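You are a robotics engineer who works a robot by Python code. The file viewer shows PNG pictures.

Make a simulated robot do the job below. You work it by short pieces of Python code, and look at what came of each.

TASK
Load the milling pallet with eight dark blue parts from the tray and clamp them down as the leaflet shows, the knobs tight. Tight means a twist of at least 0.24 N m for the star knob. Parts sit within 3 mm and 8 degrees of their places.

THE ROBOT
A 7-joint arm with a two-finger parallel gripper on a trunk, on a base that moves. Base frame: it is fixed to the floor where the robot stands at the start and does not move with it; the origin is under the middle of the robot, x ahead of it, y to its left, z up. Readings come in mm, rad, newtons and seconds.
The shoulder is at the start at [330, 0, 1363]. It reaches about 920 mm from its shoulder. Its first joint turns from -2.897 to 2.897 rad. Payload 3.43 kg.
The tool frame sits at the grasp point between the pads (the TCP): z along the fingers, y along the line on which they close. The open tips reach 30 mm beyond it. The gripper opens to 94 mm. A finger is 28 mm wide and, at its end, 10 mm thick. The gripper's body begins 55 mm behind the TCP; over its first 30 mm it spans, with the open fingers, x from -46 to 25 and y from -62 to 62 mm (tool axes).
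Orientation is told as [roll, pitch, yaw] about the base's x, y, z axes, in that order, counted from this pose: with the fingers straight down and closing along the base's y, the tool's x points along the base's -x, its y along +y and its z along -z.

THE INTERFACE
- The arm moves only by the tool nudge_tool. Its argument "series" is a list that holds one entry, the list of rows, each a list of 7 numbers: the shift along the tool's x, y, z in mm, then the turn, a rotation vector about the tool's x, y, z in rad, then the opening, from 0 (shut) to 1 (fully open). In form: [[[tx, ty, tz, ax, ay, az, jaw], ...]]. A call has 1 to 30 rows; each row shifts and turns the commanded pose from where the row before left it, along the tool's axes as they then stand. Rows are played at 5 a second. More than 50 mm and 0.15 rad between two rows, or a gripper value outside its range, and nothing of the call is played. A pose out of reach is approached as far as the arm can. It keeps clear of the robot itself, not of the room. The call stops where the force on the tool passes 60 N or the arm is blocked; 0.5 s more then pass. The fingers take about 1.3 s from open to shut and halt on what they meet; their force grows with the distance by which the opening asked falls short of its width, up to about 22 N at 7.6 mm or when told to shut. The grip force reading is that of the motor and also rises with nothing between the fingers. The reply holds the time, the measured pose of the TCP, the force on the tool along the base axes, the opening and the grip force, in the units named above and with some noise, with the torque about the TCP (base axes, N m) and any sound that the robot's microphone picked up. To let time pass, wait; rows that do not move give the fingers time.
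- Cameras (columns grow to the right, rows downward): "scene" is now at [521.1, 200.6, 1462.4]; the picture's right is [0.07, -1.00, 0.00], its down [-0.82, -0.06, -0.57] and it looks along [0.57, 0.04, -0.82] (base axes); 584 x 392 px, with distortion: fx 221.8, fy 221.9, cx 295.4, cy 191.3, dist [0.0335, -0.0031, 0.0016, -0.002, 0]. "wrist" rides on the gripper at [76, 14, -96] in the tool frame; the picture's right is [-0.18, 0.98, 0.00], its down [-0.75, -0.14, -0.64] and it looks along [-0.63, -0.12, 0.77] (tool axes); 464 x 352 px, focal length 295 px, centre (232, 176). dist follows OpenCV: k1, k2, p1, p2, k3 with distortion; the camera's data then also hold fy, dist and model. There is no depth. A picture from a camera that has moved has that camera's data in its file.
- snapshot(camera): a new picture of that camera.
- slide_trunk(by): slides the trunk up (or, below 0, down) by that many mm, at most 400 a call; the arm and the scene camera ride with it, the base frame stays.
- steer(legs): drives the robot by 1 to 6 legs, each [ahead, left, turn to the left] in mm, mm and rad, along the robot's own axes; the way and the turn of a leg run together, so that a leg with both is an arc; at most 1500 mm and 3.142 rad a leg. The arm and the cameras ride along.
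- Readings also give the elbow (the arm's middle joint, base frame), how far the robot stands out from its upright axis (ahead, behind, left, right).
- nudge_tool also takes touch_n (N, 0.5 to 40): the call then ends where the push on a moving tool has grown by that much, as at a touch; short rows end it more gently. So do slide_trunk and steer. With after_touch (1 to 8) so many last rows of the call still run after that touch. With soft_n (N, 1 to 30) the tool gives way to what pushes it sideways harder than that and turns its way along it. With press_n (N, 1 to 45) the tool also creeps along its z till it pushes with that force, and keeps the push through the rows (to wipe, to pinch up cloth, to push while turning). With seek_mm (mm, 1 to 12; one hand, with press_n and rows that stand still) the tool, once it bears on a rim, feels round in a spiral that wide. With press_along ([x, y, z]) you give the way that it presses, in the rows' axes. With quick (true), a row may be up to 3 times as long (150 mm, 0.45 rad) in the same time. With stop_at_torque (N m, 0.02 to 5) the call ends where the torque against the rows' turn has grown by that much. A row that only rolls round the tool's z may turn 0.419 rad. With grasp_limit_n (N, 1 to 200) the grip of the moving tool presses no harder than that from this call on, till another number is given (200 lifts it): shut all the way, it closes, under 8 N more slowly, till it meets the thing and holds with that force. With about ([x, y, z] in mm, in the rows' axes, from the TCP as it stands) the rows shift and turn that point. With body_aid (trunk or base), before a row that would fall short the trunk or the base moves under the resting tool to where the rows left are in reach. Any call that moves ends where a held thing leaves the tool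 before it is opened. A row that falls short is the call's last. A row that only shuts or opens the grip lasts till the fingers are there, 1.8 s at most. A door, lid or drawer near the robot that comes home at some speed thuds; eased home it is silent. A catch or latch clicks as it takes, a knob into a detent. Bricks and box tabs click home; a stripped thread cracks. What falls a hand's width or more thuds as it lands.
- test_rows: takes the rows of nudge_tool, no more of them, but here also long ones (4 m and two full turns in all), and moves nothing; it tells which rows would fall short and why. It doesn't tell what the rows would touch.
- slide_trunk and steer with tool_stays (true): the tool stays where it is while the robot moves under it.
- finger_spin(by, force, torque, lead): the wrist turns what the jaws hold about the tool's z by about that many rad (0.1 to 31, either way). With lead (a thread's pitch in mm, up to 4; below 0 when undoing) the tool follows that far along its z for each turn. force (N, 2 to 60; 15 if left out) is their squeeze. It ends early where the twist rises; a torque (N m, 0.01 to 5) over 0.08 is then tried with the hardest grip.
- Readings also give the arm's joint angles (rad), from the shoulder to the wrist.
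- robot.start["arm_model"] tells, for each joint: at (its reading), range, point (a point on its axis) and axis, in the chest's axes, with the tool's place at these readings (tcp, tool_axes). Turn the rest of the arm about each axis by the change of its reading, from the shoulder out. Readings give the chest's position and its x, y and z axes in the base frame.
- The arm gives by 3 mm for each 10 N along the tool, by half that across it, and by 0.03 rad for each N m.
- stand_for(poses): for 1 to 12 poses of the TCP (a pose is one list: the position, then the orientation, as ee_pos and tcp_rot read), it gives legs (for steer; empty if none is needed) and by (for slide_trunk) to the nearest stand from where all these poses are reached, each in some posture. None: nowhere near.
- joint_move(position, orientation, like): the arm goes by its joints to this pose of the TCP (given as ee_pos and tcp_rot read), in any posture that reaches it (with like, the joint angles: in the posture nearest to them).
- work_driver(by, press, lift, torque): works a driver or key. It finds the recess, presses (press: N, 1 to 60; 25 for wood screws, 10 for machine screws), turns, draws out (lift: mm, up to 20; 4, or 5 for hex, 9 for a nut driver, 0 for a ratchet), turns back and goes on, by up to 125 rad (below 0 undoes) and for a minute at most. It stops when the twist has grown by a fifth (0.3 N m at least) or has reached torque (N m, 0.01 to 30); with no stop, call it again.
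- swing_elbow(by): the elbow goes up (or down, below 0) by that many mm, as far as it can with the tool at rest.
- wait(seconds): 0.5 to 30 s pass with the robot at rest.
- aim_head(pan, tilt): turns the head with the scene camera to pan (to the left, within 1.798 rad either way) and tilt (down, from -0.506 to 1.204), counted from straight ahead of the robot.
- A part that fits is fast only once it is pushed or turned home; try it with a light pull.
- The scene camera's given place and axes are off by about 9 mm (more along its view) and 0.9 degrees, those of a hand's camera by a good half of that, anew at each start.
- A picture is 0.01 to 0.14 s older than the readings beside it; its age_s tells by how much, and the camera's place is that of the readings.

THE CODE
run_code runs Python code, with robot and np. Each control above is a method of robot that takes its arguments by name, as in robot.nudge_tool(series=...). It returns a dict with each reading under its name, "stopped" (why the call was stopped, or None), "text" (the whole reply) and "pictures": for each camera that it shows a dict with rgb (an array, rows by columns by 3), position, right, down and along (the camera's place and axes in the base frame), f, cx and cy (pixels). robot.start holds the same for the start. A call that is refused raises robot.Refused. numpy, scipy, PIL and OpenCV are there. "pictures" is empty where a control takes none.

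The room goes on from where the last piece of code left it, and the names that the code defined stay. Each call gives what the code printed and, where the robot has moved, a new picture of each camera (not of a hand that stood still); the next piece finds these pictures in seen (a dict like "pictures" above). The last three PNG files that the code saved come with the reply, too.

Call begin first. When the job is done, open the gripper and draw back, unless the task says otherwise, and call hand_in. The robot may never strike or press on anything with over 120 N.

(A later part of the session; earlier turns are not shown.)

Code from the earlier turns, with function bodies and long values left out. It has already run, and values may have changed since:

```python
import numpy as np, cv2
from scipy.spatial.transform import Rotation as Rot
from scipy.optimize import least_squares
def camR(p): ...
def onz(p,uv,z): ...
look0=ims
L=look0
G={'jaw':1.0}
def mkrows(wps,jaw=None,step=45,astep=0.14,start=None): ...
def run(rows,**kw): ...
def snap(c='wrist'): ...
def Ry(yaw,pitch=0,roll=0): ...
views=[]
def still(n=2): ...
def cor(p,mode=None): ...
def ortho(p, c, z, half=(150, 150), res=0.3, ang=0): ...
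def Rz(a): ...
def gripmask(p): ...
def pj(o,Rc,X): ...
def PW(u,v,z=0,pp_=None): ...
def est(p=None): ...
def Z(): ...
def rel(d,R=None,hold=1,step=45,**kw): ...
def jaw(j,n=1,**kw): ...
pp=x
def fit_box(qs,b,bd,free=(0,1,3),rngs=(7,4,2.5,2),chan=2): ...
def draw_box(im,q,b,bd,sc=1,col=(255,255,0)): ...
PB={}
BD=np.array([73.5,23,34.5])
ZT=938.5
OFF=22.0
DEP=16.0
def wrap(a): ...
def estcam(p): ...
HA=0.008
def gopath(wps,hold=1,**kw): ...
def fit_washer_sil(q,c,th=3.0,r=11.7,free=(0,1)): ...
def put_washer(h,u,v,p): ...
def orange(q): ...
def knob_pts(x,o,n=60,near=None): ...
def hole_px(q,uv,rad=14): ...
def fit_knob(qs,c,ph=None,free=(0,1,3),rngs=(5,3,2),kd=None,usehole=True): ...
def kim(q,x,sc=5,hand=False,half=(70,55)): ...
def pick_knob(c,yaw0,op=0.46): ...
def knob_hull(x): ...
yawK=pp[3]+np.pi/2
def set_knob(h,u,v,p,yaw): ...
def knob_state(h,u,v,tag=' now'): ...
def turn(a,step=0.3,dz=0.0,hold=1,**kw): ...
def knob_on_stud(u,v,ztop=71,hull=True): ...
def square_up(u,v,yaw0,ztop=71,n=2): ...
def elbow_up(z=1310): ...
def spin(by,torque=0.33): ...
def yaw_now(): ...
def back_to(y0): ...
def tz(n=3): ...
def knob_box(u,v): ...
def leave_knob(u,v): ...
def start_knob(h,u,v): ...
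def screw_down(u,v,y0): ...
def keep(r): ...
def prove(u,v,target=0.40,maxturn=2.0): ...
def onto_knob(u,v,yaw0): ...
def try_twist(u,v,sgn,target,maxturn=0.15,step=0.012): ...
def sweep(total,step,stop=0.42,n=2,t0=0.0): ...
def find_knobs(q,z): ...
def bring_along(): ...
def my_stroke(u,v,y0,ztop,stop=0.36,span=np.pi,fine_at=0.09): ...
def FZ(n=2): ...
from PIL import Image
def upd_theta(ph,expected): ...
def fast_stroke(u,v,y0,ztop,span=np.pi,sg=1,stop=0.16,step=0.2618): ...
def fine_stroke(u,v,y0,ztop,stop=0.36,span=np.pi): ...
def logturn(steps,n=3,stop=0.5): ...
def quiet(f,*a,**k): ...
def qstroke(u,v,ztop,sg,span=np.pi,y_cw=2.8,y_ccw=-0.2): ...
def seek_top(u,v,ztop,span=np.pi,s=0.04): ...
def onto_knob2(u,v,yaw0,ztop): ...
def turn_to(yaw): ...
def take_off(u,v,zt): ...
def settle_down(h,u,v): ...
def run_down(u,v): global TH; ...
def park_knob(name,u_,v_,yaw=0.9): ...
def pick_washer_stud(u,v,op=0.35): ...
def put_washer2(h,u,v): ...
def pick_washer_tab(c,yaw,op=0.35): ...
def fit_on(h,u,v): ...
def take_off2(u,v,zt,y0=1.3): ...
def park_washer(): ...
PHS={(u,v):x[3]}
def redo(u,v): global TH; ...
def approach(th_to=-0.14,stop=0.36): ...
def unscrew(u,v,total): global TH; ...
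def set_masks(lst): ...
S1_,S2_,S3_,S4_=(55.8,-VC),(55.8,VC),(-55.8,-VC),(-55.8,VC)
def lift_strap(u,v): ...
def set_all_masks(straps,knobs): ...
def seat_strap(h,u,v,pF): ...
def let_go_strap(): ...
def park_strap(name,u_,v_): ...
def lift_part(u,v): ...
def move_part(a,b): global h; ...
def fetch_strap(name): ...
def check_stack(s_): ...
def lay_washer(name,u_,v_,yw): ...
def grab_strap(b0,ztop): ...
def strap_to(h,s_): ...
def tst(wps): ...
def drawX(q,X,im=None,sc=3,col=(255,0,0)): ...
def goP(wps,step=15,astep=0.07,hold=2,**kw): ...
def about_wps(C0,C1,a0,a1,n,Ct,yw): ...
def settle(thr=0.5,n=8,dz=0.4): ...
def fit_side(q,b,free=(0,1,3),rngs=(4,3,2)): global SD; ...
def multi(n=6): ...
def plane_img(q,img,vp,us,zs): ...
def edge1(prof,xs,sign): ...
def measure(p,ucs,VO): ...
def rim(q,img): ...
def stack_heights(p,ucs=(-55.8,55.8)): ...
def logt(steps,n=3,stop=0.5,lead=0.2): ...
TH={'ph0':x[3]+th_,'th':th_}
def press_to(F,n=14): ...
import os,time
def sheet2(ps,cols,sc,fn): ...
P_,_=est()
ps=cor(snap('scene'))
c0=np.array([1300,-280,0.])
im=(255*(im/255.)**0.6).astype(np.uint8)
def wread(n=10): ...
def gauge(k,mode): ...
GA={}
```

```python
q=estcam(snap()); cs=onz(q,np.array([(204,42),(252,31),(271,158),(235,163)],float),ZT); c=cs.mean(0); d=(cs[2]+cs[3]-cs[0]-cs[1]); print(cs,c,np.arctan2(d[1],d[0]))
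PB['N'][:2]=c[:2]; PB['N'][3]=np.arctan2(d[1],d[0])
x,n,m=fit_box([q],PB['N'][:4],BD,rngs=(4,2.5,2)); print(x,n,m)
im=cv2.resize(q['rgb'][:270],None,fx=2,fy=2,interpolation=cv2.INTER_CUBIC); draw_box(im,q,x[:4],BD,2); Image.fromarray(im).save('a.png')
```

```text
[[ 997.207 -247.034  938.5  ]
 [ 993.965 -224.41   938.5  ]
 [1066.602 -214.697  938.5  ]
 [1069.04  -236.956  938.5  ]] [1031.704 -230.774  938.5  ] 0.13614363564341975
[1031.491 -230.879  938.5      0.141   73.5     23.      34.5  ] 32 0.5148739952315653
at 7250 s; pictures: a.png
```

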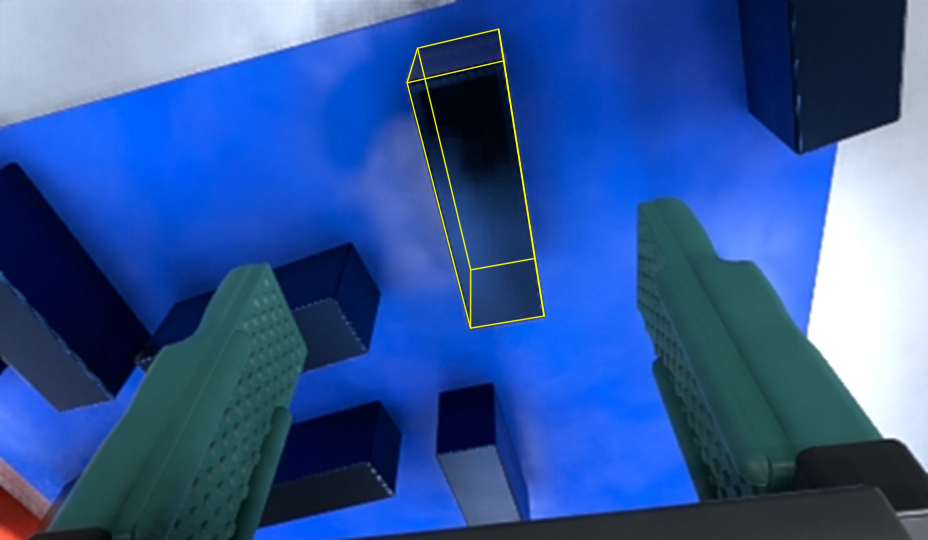

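```python
PB['N'][:4]=x[:4]
for k in('N','I','M'):
    for mode in ('WL' if k!='M' else 'W'): GA[k,mode]=gauge(k,mode)
print(GA)
```

```text
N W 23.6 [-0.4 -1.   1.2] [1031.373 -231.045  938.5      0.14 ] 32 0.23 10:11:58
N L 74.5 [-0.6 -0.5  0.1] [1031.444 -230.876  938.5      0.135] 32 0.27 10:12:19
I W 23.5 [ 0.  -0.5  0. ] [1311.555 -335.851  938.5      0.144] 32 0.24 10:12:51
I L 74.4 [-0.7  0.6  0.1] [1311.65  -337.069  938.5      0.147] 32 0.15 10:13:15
Traceback (most recent call last):
  File "code266", line 3, in <module>
    for mode in ('WL' if k!='M' else 'W'): GA[k,mode]=gauge(k,mode)
                                                      ~~~~~^^^^^^^^
  File "code264", line 9, in gauge
    gopath([((P[0],P[1],max(P[2],1015)),yaw_now()),((b[0],b[1],max(P[2],1015)),yaw),((b[0],b[1],ZT+52),yaw)],hold=2); elbow_up()
    ~~~~~~^^^^^^^^^^^^^^^^^^^^^^^^^^^^^^^^^^^^^^^^^^^^^^^^^^^^^^^^^^^^^^^^^^^^^^^^^^^^^^^^^^^^^^^^^^^^^^^^^^^^^^^^^^
  File "code63", line 14, in gopath
    if 'every' not in t: raise RuntimeError(t)
                         ^^^^^^^^^^^^^^^^^^^^^
RuntimeError: would fall short: row 7, 8 (row 7: the arm is stretched; short by 9.0 mm and 0.0 rad; the last pose is in reach with the trunk moved by -50.0 mm; with body_aid the robot looks for a place from which the rows are in reach)
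at 7309 s; pictures: scene, wrist
```

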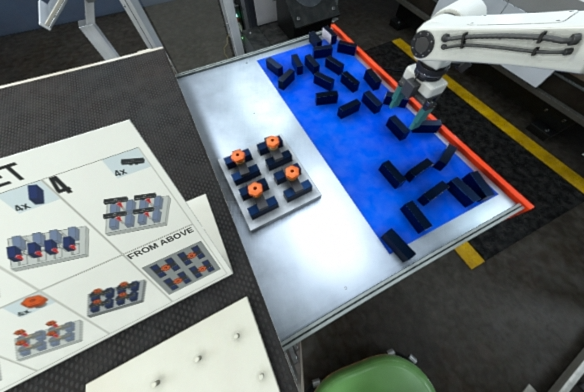

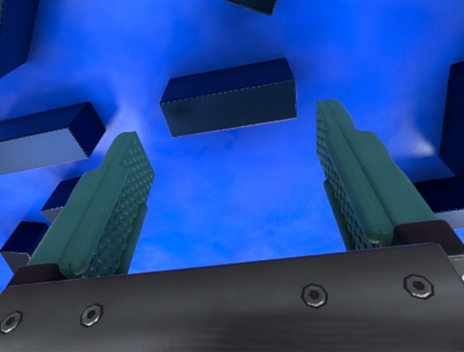

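```python
def regrip(n,op):
    ws=[]
    for i in range(n):
        jaw(0.0); still(4); ws.append(round(wread(3),2)); jaw(op); still(2)
    return ws
def gauge2(k,mode,n=4):
    b=PB[k][:4].copy(); b[2]=ZT; yaw=b[3]+(np.pi/2 if mode=='L' else 0)
    while yaw<-0.3: yaw+=np.pi
    while yaw>2.85: yaw-=np.pi
    P,_=est(); G['jaw']=0.9
    gopath([((P[0],P[1],max(P[2],1015)),yaw_now()),((b[0],b[1],max(P[2],1015)),yaw),((b[0],b[1],ZT+52),yaw)],hold=2); elbow_up()
    q=estcam(snap()); x,n_,m=fit_box([q],b,BD,rngs=(6,4,2.5,2)); b=x[:4]; assert n_>18 and m<0.8,(n_,m)
    PB[k][:4]=b; yaw2=yaw+wrap(4*(b[3]-yaw))/4-HA; op=0.88 if mode=='L' else 0.36; G['jaw']=op
    run(mkrows([(np.r_[b[:2],ZT+36],Ry(yaw2))],start=(q['P'],q['R']),step=10)+[Z()]*5)
    r=rel([0,0,-22],hold=0,step=5,touch_n=3); assert not r.get('stopped')
    ws=regrip(n,op); rel([0,0,45],step=15,hold=0); print(k,mode,ws); return ws
for k in 'IF': gauge2(k,'L',5)
```

```text
I L [np.float64(74.5), np.float64(74.5), np.float64(74.6), np.float64(74.8), np.float64(74.4)]
F L [np.float64(74.7), np.float64(74.7), np.float64(74.6), np.float64(74.5), np.float64(74.7)]
at 7365 s; pictures: scene, wrist
```

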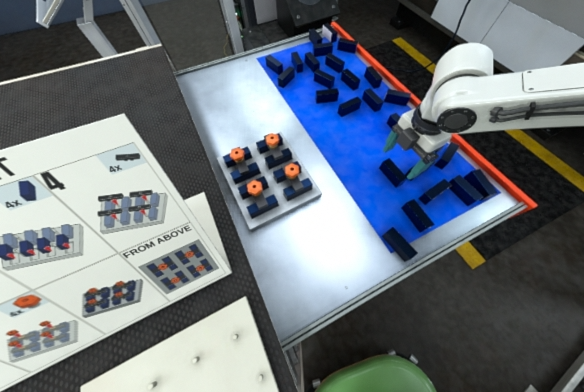

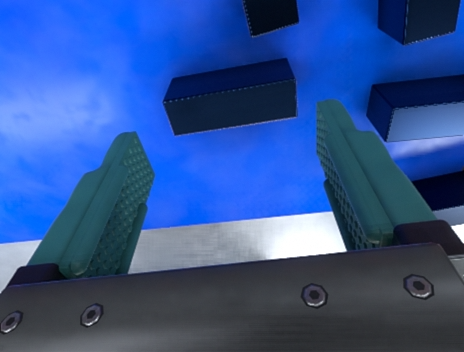

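```python
THS={S1_:27.03,S3_:25.08}
def grab_at(S,y0=0.0):
    global TH
    P_,_=est()
    if P_[2]<PW(0,0,120)[2]: rel([0,0,PW(0,0,130)[2]-P_[2]],step=20,hold=0)
    elbow_up(); q,x,loc=quiet(onto_knob2,S[0],S[1],y0,67.5); TH={'ph0':PHS[S]+THS[S],'th':THS[S]}; upd_theta(x[3],THS[S]); print(S,'top',loc[2].round(2),'theta',round(TH['th'],3),'yaw',round(yaw_now(),2))
    jaw(0.0); still(2)
def leave(S):
    jaw(0.5); still(2); q,x,loc=quiet(knob_on_stud,S[0],S[1],67.5); THS[S]=upd_theta(x[3],TH['th']); PHS[S]=x[3]; print('left at',round(THS[S],3),'top',loc[2].round(2))
    rel([0,0,25],step=10,hold=0); rel([0,0,40],hold=1); elbow_up()
G['jaw']=0.5
grab_at(S3_); lg=logt([-0.015]*3+[-0.06]*10+[-0.15]*6+[-0.3]*4,n=3,stop=0.6); leave(S3_)
grab_at(S1_); lg=logt([-0.02]*3+[-0.25]*12,n=2,stop=0.6)
lg=logt([0.15]*4+[0.06]*12,n=3,stop=0.36); print(TH,yaw_now())
```

```text
(-55.8, -49.9) top 67.22 theta 25.074 yaw -0.24
  25.06:-0.28(1) 25.04:-0.38(1) 25.03:-0.38(1) 24.97:-0.32(3) 24.91:-0.32(1) 24.85:-0.30(1) 24.79:-0.26(1) 24.73:-0.12(1) 24.67:-0.09(1) 24.61:-0.10(1) 24.55:-0.08(1) 24.49:-0.10(1) 24.43:-0.13(2) 24.28:-0.06(1) 24.13:-0.06(1) 23.98:-0.06(1) 23.83:-0.08(2) 23.68:-0.03(2) 23.53:-0.02(2) 23.23:-0.01(1) 22.93:-0.02(1) 22.63:-0.01(0) 22.33:-0.02(1)
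  side 2.9 w 30.4
left at 22.331 top 68.07
(55.8, -49.9) top 67.18 theta 26.995 yaw -0.1
  26.98:-0.12(0) 26.96:-0.11(0) 26.94:-0.11(0) 26.69:-0.17(0) 26.44:-0.07(-2) 26.19:-0.09(-1) 25.94:-0.07(-3) 25.69:-0.02(-3) 25.44:-0.04(-2) 25.19:-0.05(-3) 24.94:-0.06(-3) 24.69:-0.04(-3) 24.44:-0.06(-2) 24.19:-0.03(-3) 23.94:-0.03(-3)
  side 3.0 w 30.2
  24.09:0.04(-3) 24.24:0.04(-3) 24.39:0.04(-3) 24.54:0.03(-3) 24.60:0.08(-3) 24.66:0.09(-3) 24.72:0.09(-4) 24.78:0.09(-3) 24.84:0.06(-1) 24.90:0.06(0) 24.96:0.08(-3) 25.02:0.07(-2) 25.08:0.07(-3) 25.14:0.12(-3) 25.20:0.06(-3) 25.26:0.06(-3)
  side 2.7 w 30.2
{'ph0': np.float64(27.965109683163213), 'th': np.float64(25.255343391900237)} 1.65
at 7464 s; pictures: scene, wrist
```

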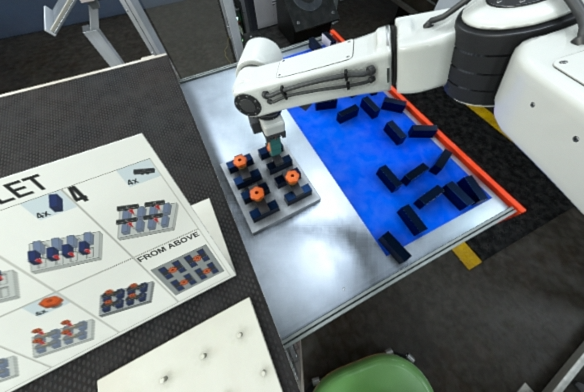

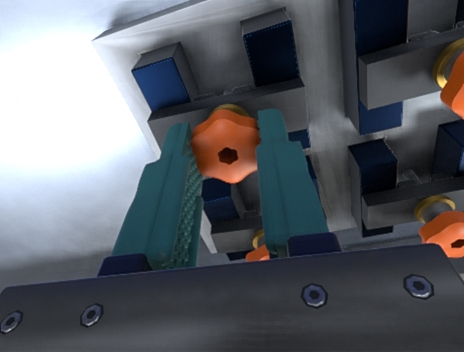

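```python
lg=logt([-0.25]*6,n=2,stop=0.6); leave(S1_)
grab_at(S1_); lg=logt([-0.25]*6,n=2,stop=0.6); leave(S1_)
def side_views(us=(-6,-2,-10),z_=25,pitch=-0.8,n=4):
    G['jaw']=1.0; P_,_=est()
    gopath([(np.r_[P_[:2],max(P_[2],1055)],yaw_now()),(PW(0,-165,136),yawK)],hold=0); elbow_up()
    goP([(PW(0,-160,100),Ry(yawK,pitch)),(PW(us[0],-155,z_+20),Ry(yawK,pitch))],step=20,astep=0.1,hold=0); out=[]
    for u_ in us:
        r=goP([(PW(u_,-150,z_),Ry(yawK,pitch))],step=10,hold=3,touch_n=4); assert not r.get('stopped'); still(2); out.append(multi(n))
    goP([(PW(0,-160,100),Ry(yawK,pitch)),(PW(0,-165,136),Ry(yawK,0))],step=20,astep=0.1,hold=0); G['jaw']=0.5; elbow_up(); return out
def rect(p,vp=-61.75,u0=-105,u1=105,z0=-5,z1=72,res=0.12):
    q=estcam(p); us=np.arange(u0,u1,res); zs=np.arange(z1,z0,-res)
    im=np.stack([plane_img(q,p['f32'][...,c_],vp,us,zs) for c_ in range(3)],-1); return (255*np.clip(im/255,0,1)**0.7).astype(np.uint8)
SV={}; SV['loose']=side_views(us=(-56,-30,-6,-2,20,50))
for p in SV['loose']: print((estcam(p)['position']-PW(0,0,0))@Rz(pp[3]))
Image.fromarray(np.vstack([rect(SV['loose'][i]) for i in(0,2,5)])).save('a.png'); print(THS)
```

```text
25.01:-0.04(-3) 24.76:-0.05(-3) 24.51:-0.06(-4) 24.26:-0.01(-2) 24.01:0.00(-3) 23.76:0.01(-6)
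  side 1.8 w 30.2
left at 23.761 top 68.37
(55.8, -49.9) top 67.73 theta 23.757 yaw 0.03
  23.51:-0.03(0) 23.26:-0.03(-1) 23.01:-0.03(0) 22.76:-0.02(0) 22.51:-0.02(-3) 22.26:0.00(0)
  side 3.3 w 30.2
left at 22.247 top 68.1
[ -72.067 -271.679   36.764]
[ -46.837 -269.345   34.343]
[ -21.212 -271.545   34.998]
[ -17.514 -271.049   36.124]
[   6.047 -268.577   36.632]
[  32.224 -272.189   35.207]
{(55.8, -49.9): np.float64(22.24668225708938), (-55.8, -49.9): np.float64(22.331283676965732)}
at 7520 s; pictures: scene, wrist, a.png
```

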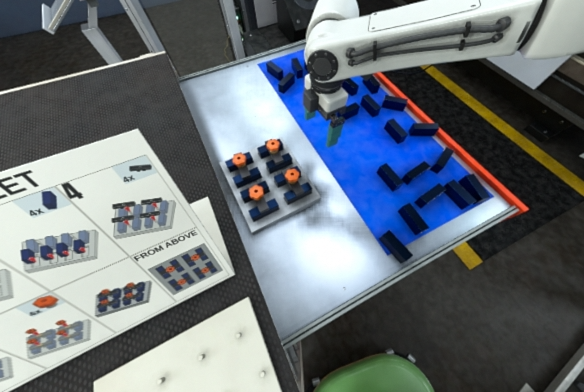

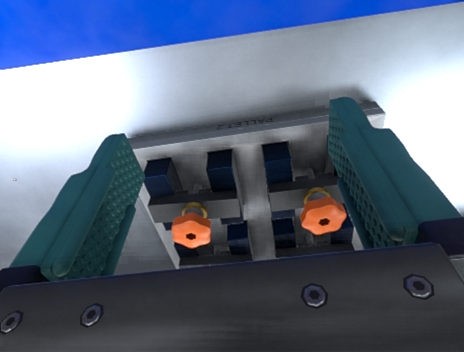

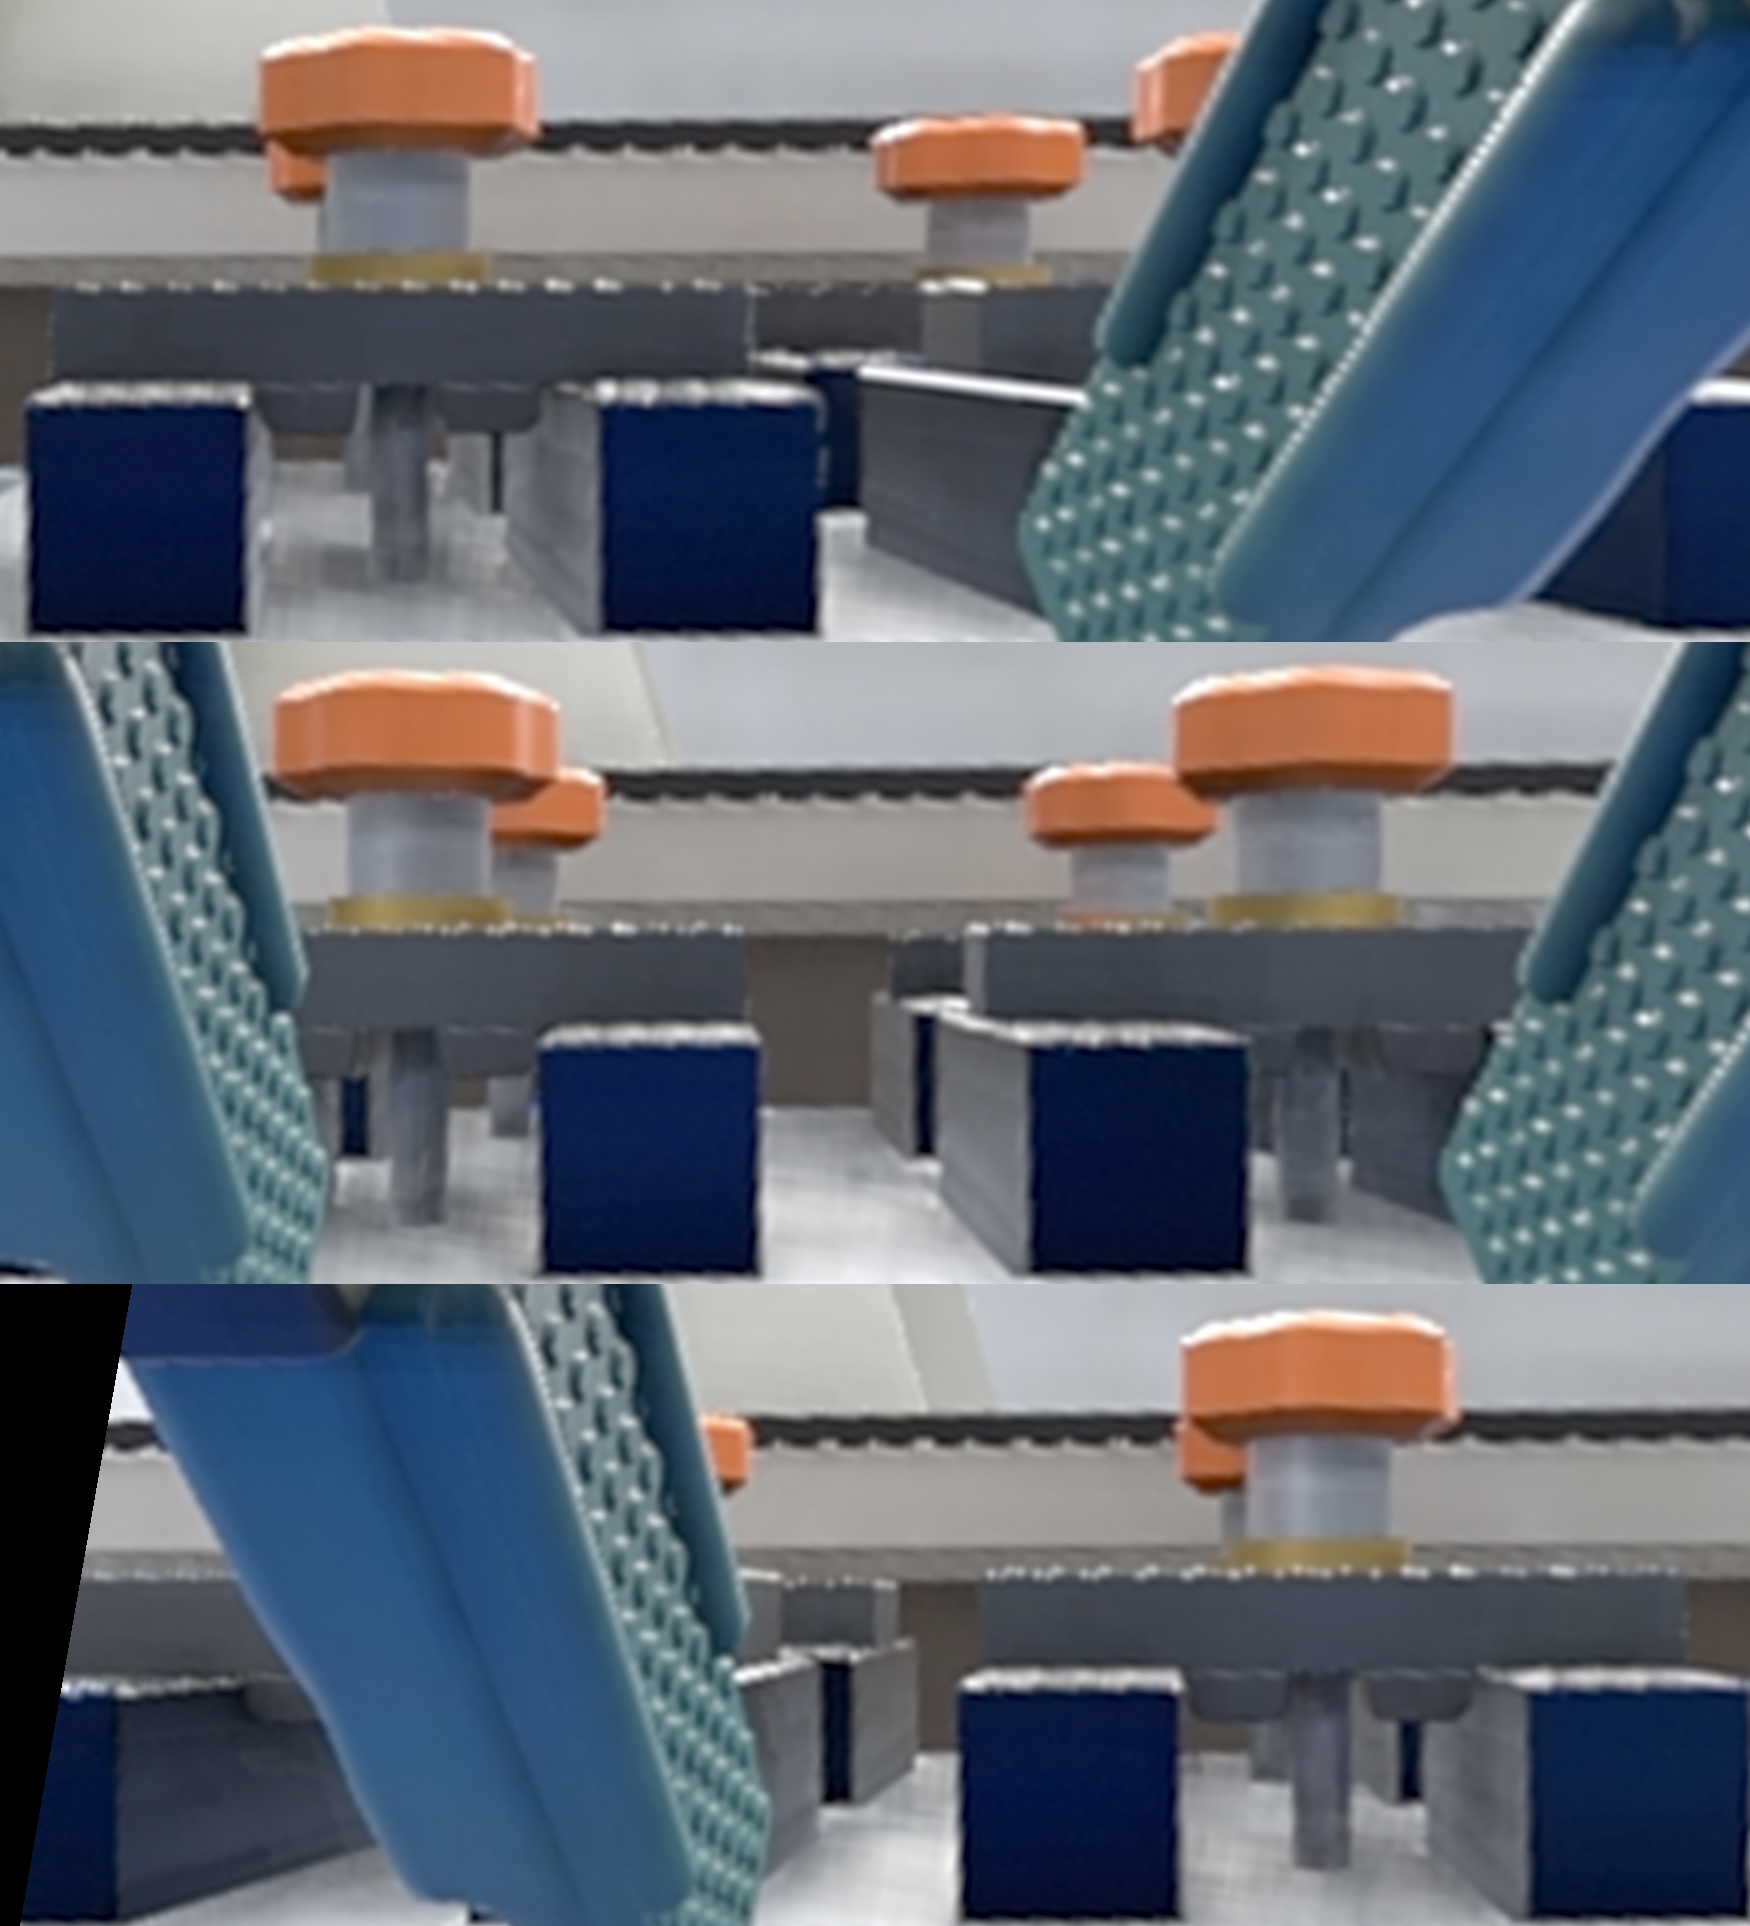

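```python
def turn_to_th(S,th,y0=2.6,step=0.25,stop=0.36,n=1):
    grab_at(S,y0); d=th-TH['th']; k=max(1,int(np.ceil(abs(d)/step))); lg=logt([d/k]*k,n=n,stop=stop); return lg
US=(-56,-30,-6,-2,20,50); STT={'loose':dict(THS)}
for S in(S3_,S1_): turn_to_th(S,24.45,n=3); leave(S)
SV['mid']=side_views(us=US); STT['mid']=dict(THS)
grab_at(S3_,2.6); logt([0.06]*14,n=3,stop=0.36); leave(S3_)
turn_to_th(S1_,26.9,n=3); logt([0.02]*12,n=2,stop=0.33); leave(S1_)
SV['tight']=side_views(us=US); STT['tight']=dict(THS); print(STT)
```

```text
(-55.8, -49.9) top 68.15 theta 22.327 yaw 2.51
  22.56:0.05(0) 22.80:0.02(0) 23.03:0.00(0) 23.27:0.04(0) 23.51:0.04(0) 23.74:0.03(0) 23.98:0.05(0) 24.21:0.07(0) 24.45:0.07(0)
  side 3.9 w 30.4
left at 24.446 top 67.74
(55.8, -49.9) top 68.52 theta 22.249 yaw 2.56
  22.49:0.02(1) 22.74:0.03(1) 22.98:0.03(1) 23.23:0.04(1) 23.47:0.07(1) 23.72:0.06(1) 23.96:0.04(2) 24.21:0.06(0) 24.45:0.05(0)
  side 3.4 w 30.6
left at 24.449 top 67.5
(-55.8, -49.9) top 67.37 theta 24.439 yaw 2.48
  24.50:0.06(0) 24.56:0.10(-1) 24.62:0.08(0) 24.68:0.11(0) 24.74:0.15(0) 24.80:0.21(0) 24.86:0.24(0) 24.92:0.28(0) 24.98:0.33(0) 25.04:0.30(1) 25.10:0.40(0)
  side 4.5 w 30.6
left at 25.061 top 67.82
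(55.8, -49.9) top 68.05 theta 24.448 yaw 2.47
  24.69:0.05(1) 24.94:0.07(0) 25.18:0.09(0) 25.43:0.09(0) 25.67:0.10(0) 25.92:0.11(-1) 26.16:0.13(0) 26.41:0.14(0) 26.65:0.19(0) 26.90:0.18(0)
  side 2.9 w 30.6
  26.92:0.18(0) 26.94:0.22(0) 26.96:0.18(0) 26.98:0.21(-1) 27.00:0.18(0) 27.02:0.22(0) 27.04:0.21(0) 27.06:0.20(0) 27.08:0.21(0) 27.10:0.20(0) 27.12:0.49(-1)
  side 3.2 w 30.6
left at 27.082 top 67.04
{'loose': {(55.8, -49.9): np.float64(22.24668225708938), (-55.8, -49.9): np.float64(22.331283676965732)}, 'mid': {(55.8, -49.9): np.float64(24.44857589304135), (-55.8, -49.9): np.float64(24.44626666126797)}, 'tight': {(55.8, -49.9): np.float64(27.0819367849059), (-55.8, -49.9): np.float64(25.060915279580627)}}
at 7686 s; pictures: scene, wrist
```

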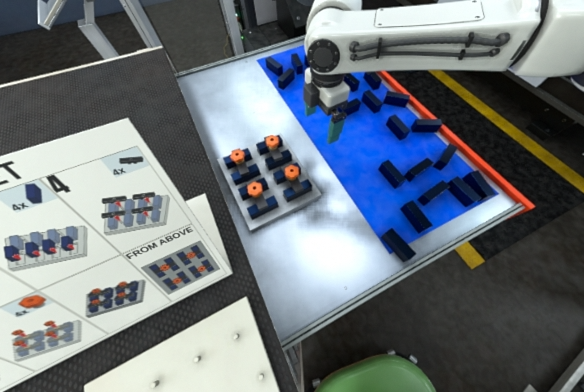

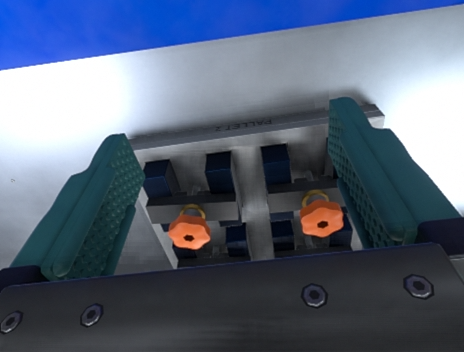

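```python
def feats_of(p,state):
    q=estcam(p); F=p['f32']; R_,RB=F[...,0],F[...,0]-F[...,2]; m=cv2.dilate(gripmask(q).astype(np.uint8),np.ones((3,3),np.uint8))>0; out=[]
    def ok(X):
        U=pj(q['position'],camR(q),np.array(X)); 
        if (U[:,0]<4).any() or (U[:,0]>459).any() or (U[:,1]<4).any() or (U[:,1]>347).any(): return False
        return not m[U[:,1].round().astype(int),U[:,0].round().astype(int)].any()
    def H(name,img,vp,u0,u1,z0,z1,sg):
        if not ok([PW(a,vp,b) for a in(u0,u1) for b in(z0,z1)]): return
        zs=np.arange(z0,z1,0.1); z=edge1(plane_img(q,img,vp,np.linspace(u0,u1,40),zs).mean(1),zs,sg)
        if z0+0.4<z<z1-0.4: out.append((name,'h',(u0+u1)/2,vp,z))
    def V(name,img,vp,u0,u1,z0,z1,sg):
        if not ok([PW(a,vp,b) for a in(u0,u1) for b in(z0,z1)]): return
        us=np.arange(u0,u1,0.1); uu=edge1(plane_img(q,img,vp,us,np.linspace(z0,z1,40)).mean(0),us,sg)
        if u0+0.4<uu<u1-0.4: out.append((name,'v',uu,vp,(z0+z1)/2))
    for u_ in range(-110,101,15): H('rim',R_,-103,u_,u_+15,-2.5,2.0,1)
    cu=((q['position']-PW(0,0,0))@Rz(pp[3]))[0]
    for i,uc in enumerate((-85.8,-25.9,25.9,85.8)):
        H(state+' part%d'%i,R_,-86.65,uc-8,uc+8,22,28,1); H('pb%d'%i,R_,-87.9,uc-8,uc+8,-2.5,3,-1)
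        V('pl%d'%i,R_,-86.65,uc-15,uc-8,4,20,-1); V('pr%d'%i,R_,-86.65,uc+8,uc+15,4,20,1)
    for nm,uc in(('N',-55.8),('X',55.8)):
        d=np.array([cu-uc,-220.]); d/=np.linalg.norm(d)
        for ft,rad,z0,z1,sg in(('knob',9,51,57.5,1),('wtop',11.9,38.5,44,-1),('wbot',11.9,35,40,1)):
            H(state+' '+nm+ft,RB,-49.9+rad*d[1],uc+rad*d[0]-4.5,uc+rad*d[0]+4.5,z0,z1,sg)
    for u_ in range(-160,200,20):
        k=(150+271)/(220.); xs=[cu+(a-cu)*k for a in(-55.8,55.8)]; k2=(150+271)/320.; xs2=[cu+(a-cu)*k2 for a in(-55.8,55.8)]
        if min(abs(u_+10-a) for a in xs)>20*k+10 and min(abs(u_+10-a) for a in xs2)>20*k2+10: H('rail',R_,150,u_,u_+20,71,82,1)
    return q,out
ALL=[(s_,)+feats_of(p,s_) for s_ in('loose','mid','tight') for p in SV[s_]]
def bundle(ALL):
    names=sorted({f[0] for _,q,fs in ALL for f in fs}); ix={n_:i for i,n_ in enumerate(names)}; nN=len(names); Rp=Rz(pp[3]); O=PW(0,0,0)
    x0=np.zeros(nN+1+6*len(ALL))
    for n_ in names: x0[ix[n_]]=np.median([f[4] if f[1]=='h' else f[2] for _,q,fs in ALL for f in fs if f[0]==n_])
    def res(x,info=False):
        r=[];nm=[]
        for j,(s_,q,fs) in enumerate(ALL):
            c=x[nN+1+6*j:nN+7+6*j]; o=(q['position']-O)@Rp; D=np.array([f[2:5] for f in fs])-o; D=Rot.from_rotvec(c[3:]*0.001).apply(D); o2=o+c[:3]
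            X=o2+D*((np.array([f[3] for f in fs])-o2[1])/D[:,1])[:,None]
            for f,Xf in zip(fs,X):
                e=(Xf[2]-x[ix[f[0]]]-(x[nN]*0.001*Xf[0] if f[0]=='rail' else 0)) if f[1]=='h' else Xf[0]-x[ix[f[0]]]
                r.append(e/(0.12 if f[0]=='rail' else 0.06)); nm.append(f[0])
            r+=list(c[:3]/1.0)+list(c[3:]/4.); nm+=['prior']*6
        return (np.array(r),nm) if info else np.array(r)
    so=least_squares(res,x0,loss='soft_l1',f_scale=1.0); r,nm=res(so.x,True); nm=np.array(nm)
    return {n_:(so.x[ix[n_]],(nm==n_).sum(),np.median(np.abs(r[nm==n_]))*0.06) for n_ in names},so
B_,so=bundle(ALL)
for ft in('Nknob','Nwtop','Nwbot','part0','part1','Xknob','Xwtop','Xwbot','part2','part3'): print(ft,' '.join('%s %.2f (%d,%.2f)'%((s_,)+B_[s_+' '+ft]) for s_ in('loose','mid','tight') if s_+' '+ft in B_))
print({k:np.round(v_,2).tolist() for k,v_ in B_.items() if ' ' not in k})
```

```text
code255:14: RuntimeWarning: invalid value encountered in scalar divide
  return (w[lo:hi+1]*xs[lo:hi+1]).sum()/w[lo:hi+1].sum()
Nknob loose 56.86 (6,0.19) mid 56.61 (6,0.14) tight 53.89 (5,0.09)
Nwtop loose 41.75 (5,0.06) mid 41.55 (4,0.04) tight 41.54 (4,0.03)
Nwbot loose 37.84 (5,0.02) mid 37.67 (5,0.06) tight 37.60 (5,0.04)
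part0 loose 25.46 (3,0.35) mid 24.97 (3,0.36) tight 24.88 (3,0.45)
part1 loose 25.44 (4,0.02) mid 25.42 (5,0.04) tight 25.40 (5,0.03)
Xknob loose 55.17 (5,0.33) mid 54.31 (5,0.18) tight 56.49 (5,0.09)
Xwtop loose 41.87 (5,0.07) mid 41.76 (5,0.06) tight 41.35 (5,0.01)
Xwbot loose 37.94 (5,0.10) mid 37.85 (5,0.00) tight 37.59 (5,0.00)
part2 loose 25.45 (4,0.09) mid 25.46 (4,0.06) tight 25.34 (4,0.03)
part3 loose 25.48 (2,0.09) mid 25.31 (3,0.25) tight 25.17 (3,0.18)
{'pb0': [0.86, 12.0, 0.02], 'pb1': [0.88, 13.0, 0.02], 'pb2': [0.89, 12.0, 0.02], 'pb3': [0.91, 9.0, 0.06], 'pl0': [-99.05, 12.0, 0.06], 'pl1': [-38.54, 14.0, 0.03], 'pl2': [12.96, 15.0, 0.02], 'pl3': [73.2, 7.0, 0.05], 'pr0': [-75.69, 10.0, 0.03], 'pr1': [-15.26, 15.0, 0.02], 'pr2': [36.28, 12.0, 0.07], 'pr3': [97.28, 15.0, 0.42], 'rail': [78.51, 114.0, 0.02], 'rim': [0.47, 177.0, 0.05]}
at 7686 s; pictures: none, as the robot has not moved
```

```python
import linecache
def feats2(p,state):
    q,out=feats_of(p,state); out=[f for f in out if 'knob' not in f[0]]; F=p['f32']; cu=((q['position']-PW(0,0,0))@Rz(pp[3]))[0]; m=gripmask(q)
    for nm,uc in(('N',-55.8),('X',55.8)):
        d=np.array([cu-uc,-220.]); d/=np.linalg.norm(d); u0=uc+9*d[0]; vp=-49.9+9*d[1]
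        U=pj(q['position'],camR(q),np.array([PW(u0+a,vp,b) for a in(-6,6) for b in(50,57)])).round().astype(int)
        if m[U[:,1],U[:,0]].any(): continue
        zs=np.arange(50,56,0.1); z=edge1(plane_img(q,F[...,2],vp,np.linspace(u0-4.5,u0+4.5,40),zs).mean(1),zs,-1); out.append((state+' '+nm+'knob','h',u0,vp,z))
    return q,out
with np.errstate(all='ignore'): ALL=[(s_,)+feats2(p,s_) for s_ in('loose','mid','tight') for p in SV[s_]]
B_,so=bundle(ALL)
for ft in('Nknob','Nwtop','Nwbot','Xknob','Xwtop','Xwbot'): print(ft,' '.join('%s %.2f (%d,%.2f)'%((s_,)+B_[s_+' '+ft]) for s_ in('loose','mid','tight') if s_+' '+ft in B_))
ks=sorted([int(k[4:]) for k in linecache.cache if k.startswith('code') and k[4:].isdigit()]); print(len(ks),ks[0],ks[-1])
keyw=('unscrew(','take_off','fit_on(','run_down(','park_knob(','put_washer2(','pick_washer','start_knob(','screw_down(','redo(','lift_strap(','move_part(','seat_strap','park_washer(')
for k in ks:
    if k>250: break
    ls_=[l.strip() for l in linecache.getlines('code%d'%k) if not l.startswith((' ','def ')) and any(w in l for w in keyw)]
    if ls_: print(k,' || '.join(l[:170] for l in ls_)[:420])
```

```text
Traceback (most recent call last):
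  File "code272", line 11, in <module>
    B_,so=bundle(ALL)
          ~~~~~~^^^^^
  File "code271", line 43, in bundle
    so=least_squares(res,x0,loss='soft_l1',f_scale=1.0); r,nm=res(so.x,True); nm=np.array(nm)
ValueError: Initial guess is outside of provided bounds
at 7686 s; pictures: none, as the robot has not moved
```

```python
ALL=[(s_,q,[f for f in fs if np.isfinite(f[2]) and np.isfinite(f[4])]) for s_,q,fs in ALL]
for s_,q,fs in ALL: print(s_,[(f[0].split()[-1],round(f[4],2)) for f in fs if 'knob' in f[0]])
B_,so=bundle(ALL)
for ft in('Nknob','Nwtop','Nwbot','Xknob','Xwtop','Xwbot'): print(ft,' '.join('%s %.2f (%d,%.2f)'%((s_,)+B_[s_+' '+ft]) for s_ in('loose','mid','tight') if s_+' '+ft in B_))
ks=sorted([int(k[4:]) for k in linecache.cache if k.startswith('code') and k[4:].isdigit()]); print(len(ks),ks[0],ks[-1])
keyw=('unscrew(','take_off','fit_on(','run_down','park_knob(','put_washer2(','pick_washer','start_knob(','screw_down(','redo(','lift_strap(','move_part(','seat_strap','park_washer(')
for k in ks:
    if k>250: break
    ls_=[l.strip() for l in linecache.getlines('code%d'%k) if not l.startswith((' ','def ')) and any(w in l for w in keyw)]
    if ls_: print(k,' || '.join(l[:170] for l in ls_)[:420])
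```

```text
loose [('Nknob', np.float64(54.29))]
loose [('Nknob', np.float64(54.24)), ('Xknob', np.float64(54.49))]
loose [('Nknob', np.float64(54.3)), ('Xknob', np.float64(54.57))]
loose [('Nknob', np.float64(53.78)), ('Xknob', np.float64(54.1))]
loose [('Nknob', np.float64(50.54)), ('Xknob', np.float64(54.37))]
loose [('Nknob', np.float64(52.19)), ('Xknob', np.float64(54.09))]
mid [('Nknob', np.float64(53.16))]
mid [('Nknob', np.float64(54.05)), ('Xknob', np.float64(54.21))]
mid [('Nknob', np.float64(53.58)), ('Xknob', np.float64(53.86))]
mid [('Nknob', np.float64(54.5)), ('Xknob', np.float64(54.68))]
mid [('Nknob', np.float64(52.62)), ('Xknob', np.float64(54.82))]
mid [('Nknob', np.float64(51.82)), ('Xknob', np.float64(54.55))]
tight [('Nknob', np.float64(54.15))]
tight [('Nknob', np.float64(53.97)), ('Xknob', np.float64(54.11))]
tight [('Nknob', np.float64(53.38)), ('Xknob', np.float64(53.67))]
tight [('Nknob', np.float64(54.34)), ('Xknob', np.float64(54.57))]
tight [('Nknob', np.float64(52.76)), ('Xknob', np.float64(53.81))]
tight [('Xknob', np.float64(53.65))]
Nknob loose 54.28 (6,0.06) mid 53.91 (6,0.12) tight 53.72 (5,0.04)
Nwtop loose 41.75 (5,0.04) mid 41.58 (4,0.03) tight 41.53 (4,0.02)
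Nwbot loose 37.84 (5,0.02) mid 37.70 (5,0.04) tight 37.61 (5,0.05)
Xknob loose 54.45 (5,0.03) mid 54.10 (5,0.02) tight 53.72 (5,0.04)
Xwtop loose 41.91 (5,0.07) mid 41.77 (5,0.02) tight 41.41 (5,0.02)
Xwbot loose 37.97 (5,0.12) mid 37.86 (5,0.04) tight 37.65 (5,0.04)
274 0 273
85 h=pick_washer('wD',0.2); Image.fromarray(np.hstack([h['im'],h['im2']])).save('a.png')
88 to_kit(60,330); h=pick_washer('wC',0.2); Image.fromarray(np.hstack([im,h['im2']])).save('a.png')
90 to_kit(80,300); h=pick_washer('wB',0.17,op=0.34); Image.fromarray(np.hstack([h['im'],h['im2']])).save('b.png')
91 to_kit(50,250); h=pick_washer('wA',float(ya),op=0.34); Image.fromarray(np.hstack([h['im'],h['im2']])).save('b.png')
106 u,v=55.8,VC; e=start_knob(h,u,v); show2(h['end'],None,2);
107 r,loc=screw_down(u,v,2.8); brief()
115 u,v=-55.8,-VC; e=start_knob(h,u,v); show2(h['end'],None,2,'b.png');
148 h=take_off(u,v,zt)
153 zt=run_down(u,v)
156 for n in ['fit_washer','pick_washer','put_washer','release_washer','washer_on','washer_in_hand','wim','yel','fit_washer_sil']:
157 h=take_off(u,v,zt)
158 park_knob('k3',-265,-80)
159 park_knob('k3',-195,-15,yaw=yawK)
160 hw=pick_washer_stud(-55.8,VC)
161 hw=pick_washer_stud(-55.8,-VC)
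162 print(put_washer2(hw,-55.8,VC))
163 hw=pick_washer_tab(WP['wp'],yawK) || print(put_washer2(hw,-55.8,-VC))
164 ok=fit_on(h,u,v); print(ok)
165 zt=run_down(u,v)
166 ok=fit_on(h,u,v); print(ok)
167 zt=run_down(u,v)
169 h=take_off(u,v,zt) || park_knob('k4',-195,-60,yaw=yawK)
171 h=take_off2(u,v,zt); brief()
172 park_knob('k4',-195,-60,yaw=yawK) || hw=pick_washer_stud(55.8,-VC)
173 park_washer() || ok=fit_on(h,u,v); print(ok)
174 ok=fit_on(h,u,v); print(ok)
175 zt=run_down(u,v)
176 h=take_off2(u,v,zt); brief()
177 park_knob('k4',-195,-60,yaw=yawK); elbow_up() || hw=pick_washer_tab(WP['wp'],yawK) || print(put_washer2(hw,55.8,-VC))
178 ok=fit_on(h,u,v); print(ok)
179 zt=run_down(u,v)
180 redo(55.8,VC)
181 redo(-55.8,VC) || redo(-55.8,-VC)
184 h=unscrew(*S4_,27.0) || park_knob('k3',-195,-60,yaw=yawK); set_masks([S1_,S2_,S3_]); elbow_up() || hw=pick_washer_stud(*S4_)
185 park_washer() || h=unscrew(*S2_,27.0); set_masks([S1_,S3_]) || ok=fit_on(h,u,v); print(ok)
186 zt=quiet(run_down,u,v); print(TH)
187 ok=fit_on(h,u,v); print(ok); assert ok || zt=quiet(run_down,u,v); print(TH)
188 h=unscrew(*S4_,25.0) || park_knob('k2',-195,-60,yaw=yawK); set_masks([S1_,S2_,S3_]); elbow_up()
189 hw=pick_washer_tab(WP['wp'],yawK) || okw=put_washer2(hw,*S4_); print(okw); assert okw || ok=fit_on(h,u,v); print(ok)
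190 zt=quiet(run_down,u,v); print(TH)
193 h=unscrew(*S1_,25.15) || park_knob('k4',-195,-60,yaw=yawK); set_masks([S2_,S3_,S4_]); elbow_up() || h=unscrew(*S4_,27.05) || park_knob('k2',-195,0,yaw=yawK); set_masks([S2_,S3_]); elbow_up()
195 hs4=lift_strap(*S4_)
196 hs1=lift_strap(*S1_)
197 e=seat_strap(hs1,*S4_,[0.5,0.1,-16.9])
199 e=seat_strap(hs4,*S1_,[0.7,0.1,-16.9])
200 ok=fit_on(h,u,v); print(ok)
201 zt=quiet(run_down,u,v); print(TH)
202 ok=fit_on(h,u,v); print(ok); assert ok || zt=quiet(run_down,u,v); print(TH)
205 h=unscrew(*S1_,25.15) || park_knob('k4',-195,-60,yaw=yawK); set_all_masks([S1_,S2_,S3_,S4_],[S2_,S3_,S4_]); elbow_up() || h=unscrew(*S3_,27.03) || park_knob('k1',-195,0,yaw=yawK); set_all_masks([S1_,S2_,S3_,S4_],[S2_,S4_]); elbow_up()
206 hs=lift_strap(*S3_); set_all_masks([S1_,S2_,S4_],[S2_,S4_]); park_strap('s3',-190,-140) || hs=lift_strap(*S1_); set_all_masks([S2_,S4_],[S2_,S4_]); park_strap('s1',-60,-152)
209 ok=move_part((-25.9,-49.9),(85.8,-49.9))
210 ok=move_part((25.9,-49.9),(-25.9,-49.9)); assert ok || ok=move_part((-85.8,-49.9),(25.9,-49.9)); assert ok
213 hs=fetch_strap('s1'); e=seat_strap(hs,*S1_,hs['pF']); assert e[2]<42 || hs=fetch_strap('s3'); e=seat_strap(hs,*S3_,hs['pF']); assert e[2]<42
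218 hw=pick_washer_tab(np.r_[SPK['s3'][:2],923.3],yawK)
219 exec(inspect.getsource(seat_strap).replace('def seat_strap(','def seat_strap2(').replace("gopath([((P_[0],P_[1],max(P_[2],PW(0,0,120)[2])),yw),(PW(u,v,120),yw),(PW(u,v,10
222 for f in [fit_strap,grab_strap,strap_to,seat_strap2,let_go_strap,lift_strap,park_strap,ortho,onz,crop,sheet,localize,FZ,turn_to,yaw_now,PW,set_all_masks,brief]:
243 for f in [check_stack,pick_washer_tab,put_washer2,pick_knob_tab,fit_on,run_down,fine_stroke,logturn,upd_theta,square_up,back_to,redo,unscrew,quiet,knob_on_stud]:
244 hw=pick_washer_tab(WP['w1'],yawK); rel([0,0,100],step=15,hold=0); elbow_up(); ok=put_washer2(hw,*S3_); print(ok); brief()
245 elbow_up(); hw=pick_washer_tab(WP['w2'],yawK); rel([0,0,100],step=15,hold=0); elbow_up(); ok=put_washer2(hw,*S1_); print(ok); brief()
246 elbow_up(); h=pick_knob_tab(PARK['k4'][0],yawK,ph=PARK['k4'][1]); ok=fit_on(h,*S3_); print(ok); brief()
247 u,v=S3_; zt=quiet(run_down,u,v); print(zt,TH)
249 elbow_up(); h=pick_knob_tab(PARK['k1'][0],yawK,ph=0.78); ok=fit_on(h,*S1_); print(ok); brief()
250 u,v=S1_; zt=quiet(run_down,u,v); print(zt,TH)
at 7686 s; pictures: none, as the robot has not moved
```

```python
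for k in list(range(96,120))+list(range(140,220)):
    out=[]; indef=False
    for l in linecache.getlines('code%d'%k):
        if l.startswith('def '): indef=True; continue
        if indef and (l.startswith(' ') or not l.strip()): continue
        indef=False
        for part in l.strip().split(';'):
            part=part.strip()
            if any(w in part for w in ('u,v=','unscrew(','take_off','fit_on(','run_down','park_knob(','put_washer2(','pick_washer','start_knob(','screw_down(','redo(','lift_strap(','move_part(','seat_strap','park_washer(','pick_knob','set_knob(','lay_washer(','fetch_strap(','onto_knob','lift_part(','place_part(')) and 'for n in' not in part: out.append(part[:60])
    if out: print(k,'; '.join(out)[:300])
```

```text
96 h=pick_knob([857.2,195.9,1034.8],0.688)
97 u,v=55.8,-VC
98 e=set_knob(h,u,v,p,yawK)
105 h=pick_knob([864,400.9,1034.8],0.246)
106 u,v=55.8,VC; e=start_knob(h,u,v)
107 r,loc=screw_down(u,v,2.8)
110 u,v=55.8,-VC; onto_knob(u,v,2.0)
111 u,v=55.8,VC; onto_knob(u,v,2.0)
115 h=pick_knob(k3,0.2); u,v=-55.8,-VC; e=start_knob(h,u,v)
117 u,v=55.8,-VC; onto_knob(u,v,0.8)
141 q,x,loc=onto_knob2(u,v,2.8,72.8)
147 u,v=-55.8,VC; q,x,loc=onto_knob2(u,v,0.0,67.3)
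148 h=take_off(u,v,zt)
149 u,v=55.8,-VC; e=set_knob(h,u,v,p,yawK)
153 zt=run_down(u,v)
156 u,v=-55.8,VC
157 u,v=-55.8,-VC; q,x,loc=onto_knob2(u,v,0.0,67.3); h=take_off(u,v,zt)
158 park_knob('k3',-265,-80)
159 park_knob('k3',-195,-15,yaw=yawK)
160 hw=pick_washer_stud(-55.8,VC)
161 hw=pick_washer_stud(-55.8,-VC)
162 print(put_washer2(hw,-55.8,VC))
163 hw=pick_washer_tab(WP['wp'],yawK); print(put_washer2(hw,-55.8,-VC))
164 src=inspect.getsource(pick_knob).replace('def pick_knob(','d; h=pick_knob_tab(PARK['k3'][0],yawK); u,v=-55.8,VC; ok=fit_on(h,u,v)
165 zt=run_down(u,v)
166 h=pick_knob_tab(PARK['k1'][0],yawK); u,v=-55.8,-VC; ok=fit_on(h,u,v)
167 zt=run_down(u,v)
169 u,v=55.8,-VC; q,x,loc=onto_knob2(u,v,0.0,67.5); h=take_off(u,v,zt); park_knob('k4',-195,-60,yaw=yawK)
171 q,x,loc=onto_knob2(u,v,2.8,72.9); h=take_off2(u,v,zt)
172 park_knob('k4',-195,-60,yaw=yawK); hw=pick_washer_stud(55.8,-VC)
173 park_washer(); h=pick_knob_tab(PARK['k4'][0],yawK); u,v=55.8,-VC; ok=fit_on(h,u,v)
174 src2=src.replace('def pick_knob_tab(c,yaw0,op=0.46)','def pi; h=pick_knob_tab(PARK['k4'][0],yawK,ph=PARK['k4'][1]); u,v=55.8,-VC; ok=fit_on(h,u,v)
175 zt=run_down(u,v)
176 h=take_off2(u,v,zt)
177 park_knob('k4',-195,-60,yaw=yawK); hw=pick_washer_tab(WP['wp'],yawK); print(put_washer2(hw,55.8,-VC))
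178 h=pick_knob_tab(PARK['k4'][0],yawK,ph=PARK['k4'][1]); u,v=55.8,-VC; ok=fit_on(h,u,v)
179 zt=run_down(u,v)
180 redo(55.8,VC)
181 redo(-55.8,VC); redo(-55.8,-VC)
182 u,v=-55.8,VC; q,x,loc=onto_knob2(u,v,0.0,67.3)
184 h=unscrew(*S4_,27.0); park_knob('k3',-195,-60,yaw=yawK); hw=pick_washer_stud(*S4_)
185 park_washer(); h=unscrew(*S2_,27.0); u,v=S4_; ok=fit_on(h,u,v)
186 zt=quiet(run_down,u,v)
187 h=pick_knob_tab(PARK['k3'][0],yawK,ph=PARK['k3'][1]); u,v=S2_; ok=fit_on(h,u,v); zt=quiet(run_down,u,v)
188 h=unscrew(*S4_,25.0); park_knob('k2',-195,-60,yaw=yawK)
189 hw=pick_washer_tab(WP['wp'],yawK); okw=put_washer2(hw,*S4_); h=pick_knob_tab(PARK['k2'][0],yawK,ph=PARK['k2'][1]); u,v=S4_; ok=fit_on(h,u,v)
190 zt=quiet(run_down,u,v)
192 u,v=S2_; q,x,loc=onto_knob2(u,v,2.8,67.5)
193 h=unscrew(*S1_,25.15); park_knob('k4',-195,-60,yaw=yawK); h=unscrew(*S4_,27.05); park_knob('k2',-195,0,yaw=yawK)
195 hs4=lift_strap(*S4_)
196 hs1=lift_strap(*S1_)
197 e=seat_strap(hs1,*S4_,[0.5,0.1,-16.9])
199 e=seat_strap(hs4,*S1_,[0.7,0.1,-16.9])
200 h=pick_knob_tab(PARK['k4'][0],yawK,ph=PARK['k4'][1]); u,v=S1_; ok=fit_on(h,u,v)
201 zt=quiet(run_down,u,v)
202 h=pick_knob_tab(PARK['k2'][0],yawK,ph=PARK['k2'][1]); u,v=S4_; ok=fit_on(h,u,v); zt=quiet(run_down,u,v)
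205 h=unscrew(*S1_,25.15); park_knob('k4',-195,-60,yaw=yawK); h=unscrew(*S3_,27.03); park_knob('k1',-195,0,yaw=yawK)
206 hs=lift_strap(*S3_); hs=lift_strap(*S1_)
208 h=lift_part(85.8,-49.9)
209 ok=move_part((-25.9,-49.9),(85.8,-49.9))
210 ok=move_part((25.9,-49.9),(-25.9,-49.9)); ok=move_part((-85.8,-49.9),(25.9,-49.9))
211 ok=place_part(h,-85.8,-49.9)
213 hs=fetch_strap('s1'); e=seat_strap(hs,*S1_,hs['pF']); hs=fetch_strap('s3'); e=seat_strap(hs,*S3_,hs['pF'])
217 lay_washer('w1',40,-150,yw)
218 hw=pick_washer_tab(np.r_[SPK['s3'][:2],923.3],yawK); lay_washer('w2',100,-150,yawK)
219 exec(inspect.getsource(seat_strap).replace('def seat_strap('
at 7686 s; pictures: none, as the robot has not moved
```

```python
h=unscrew(*S1_,27.08); park_knob('k1',-195,-60,yaw=yawK); set_all_masks([S1_,S2_,S3_,S4_],[S2_,S3_,S4_]); elbow_up()
```

```text
top 67.25 phase 0.876
  -0.01:-0.18 -0.03:-0.17 -0.27:-0.20 -0.51:-0.17 -0.76:-0.07 -1.00:-0.08 -1.24:-0.07 -1.48:-0.11 -1.72:-0.10 -1.96:-0.14 -2.21:-0.07 -2.45:-0.07 -2.69:-0.04
  side 2.4 Fz 0.3
backed off to -24.84 top 71.95
knob top [ 0.001 -0.    71.909] bottom 45.41 phase 0.57 62 0.18 | tool [-0.224 -0.641 90.159] yaw 1.596 37 0.25
knob top [ 0.094 -0.036 71.956] bottom 45.46 phase 0.572 61 0.24 | tool [ 0.15  -0.143 86.772] yaw 1.617 39 0.37
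knob top [ 0.086 -0.032 71.96 ] bottom 45.46 phase 0.573 61 0.3 | tool [ 0.146 -0.144 86.78 ] yaw 1.617 39 0.37
STOPPED: it has come off its thread and is still held
['fingers rolled: -5.236', 'strokes: 3', 'stopped: it has come off its thread and is still held']
t 7794.3 pos [1326.1, 59.9, 1017.6] rot [0.005, -0.004, -2.572] F [0.1, 0.6, -0.6] T [-0.05, 0.0, 0.01] w 30.6 g 21.5 q [0.435, 1.312, -1.667, 1.504, 1.314, -1.466, -2.62] elb [1084.9, -181.3, 1268.3]
in hand [ -0.68    0.131 -14.82    1.044] 42 0.31
in hand [ -0.688   0.148 -14.82    0.002] 44 0.43
t 7802.3 pos [1325.1, 60.1, 1062.6] rot [0.005, -0.004, -2.572] F [0.6, 0.1, -0.7] T [-0.01, -0.01, 0.0] w 30.5 g 21.2 q [0.449, 1.363, -1.611, 1.555, 1.361, -1.534, -2.601] elb [1085.5, -187.3, 1289.8]
STOPPED: stopped in row 11: the force on the tool changed by as much as was asked; the commanded po
1 [-0.7  0.8  1.9] [1081.4    0.1  942.2]
[1081.163   -0.093  927.391    0.852] 48 0.36949285834110285 [1081.191    0.254  942.082]
at 7819 s; pictures: scene, wrist
```

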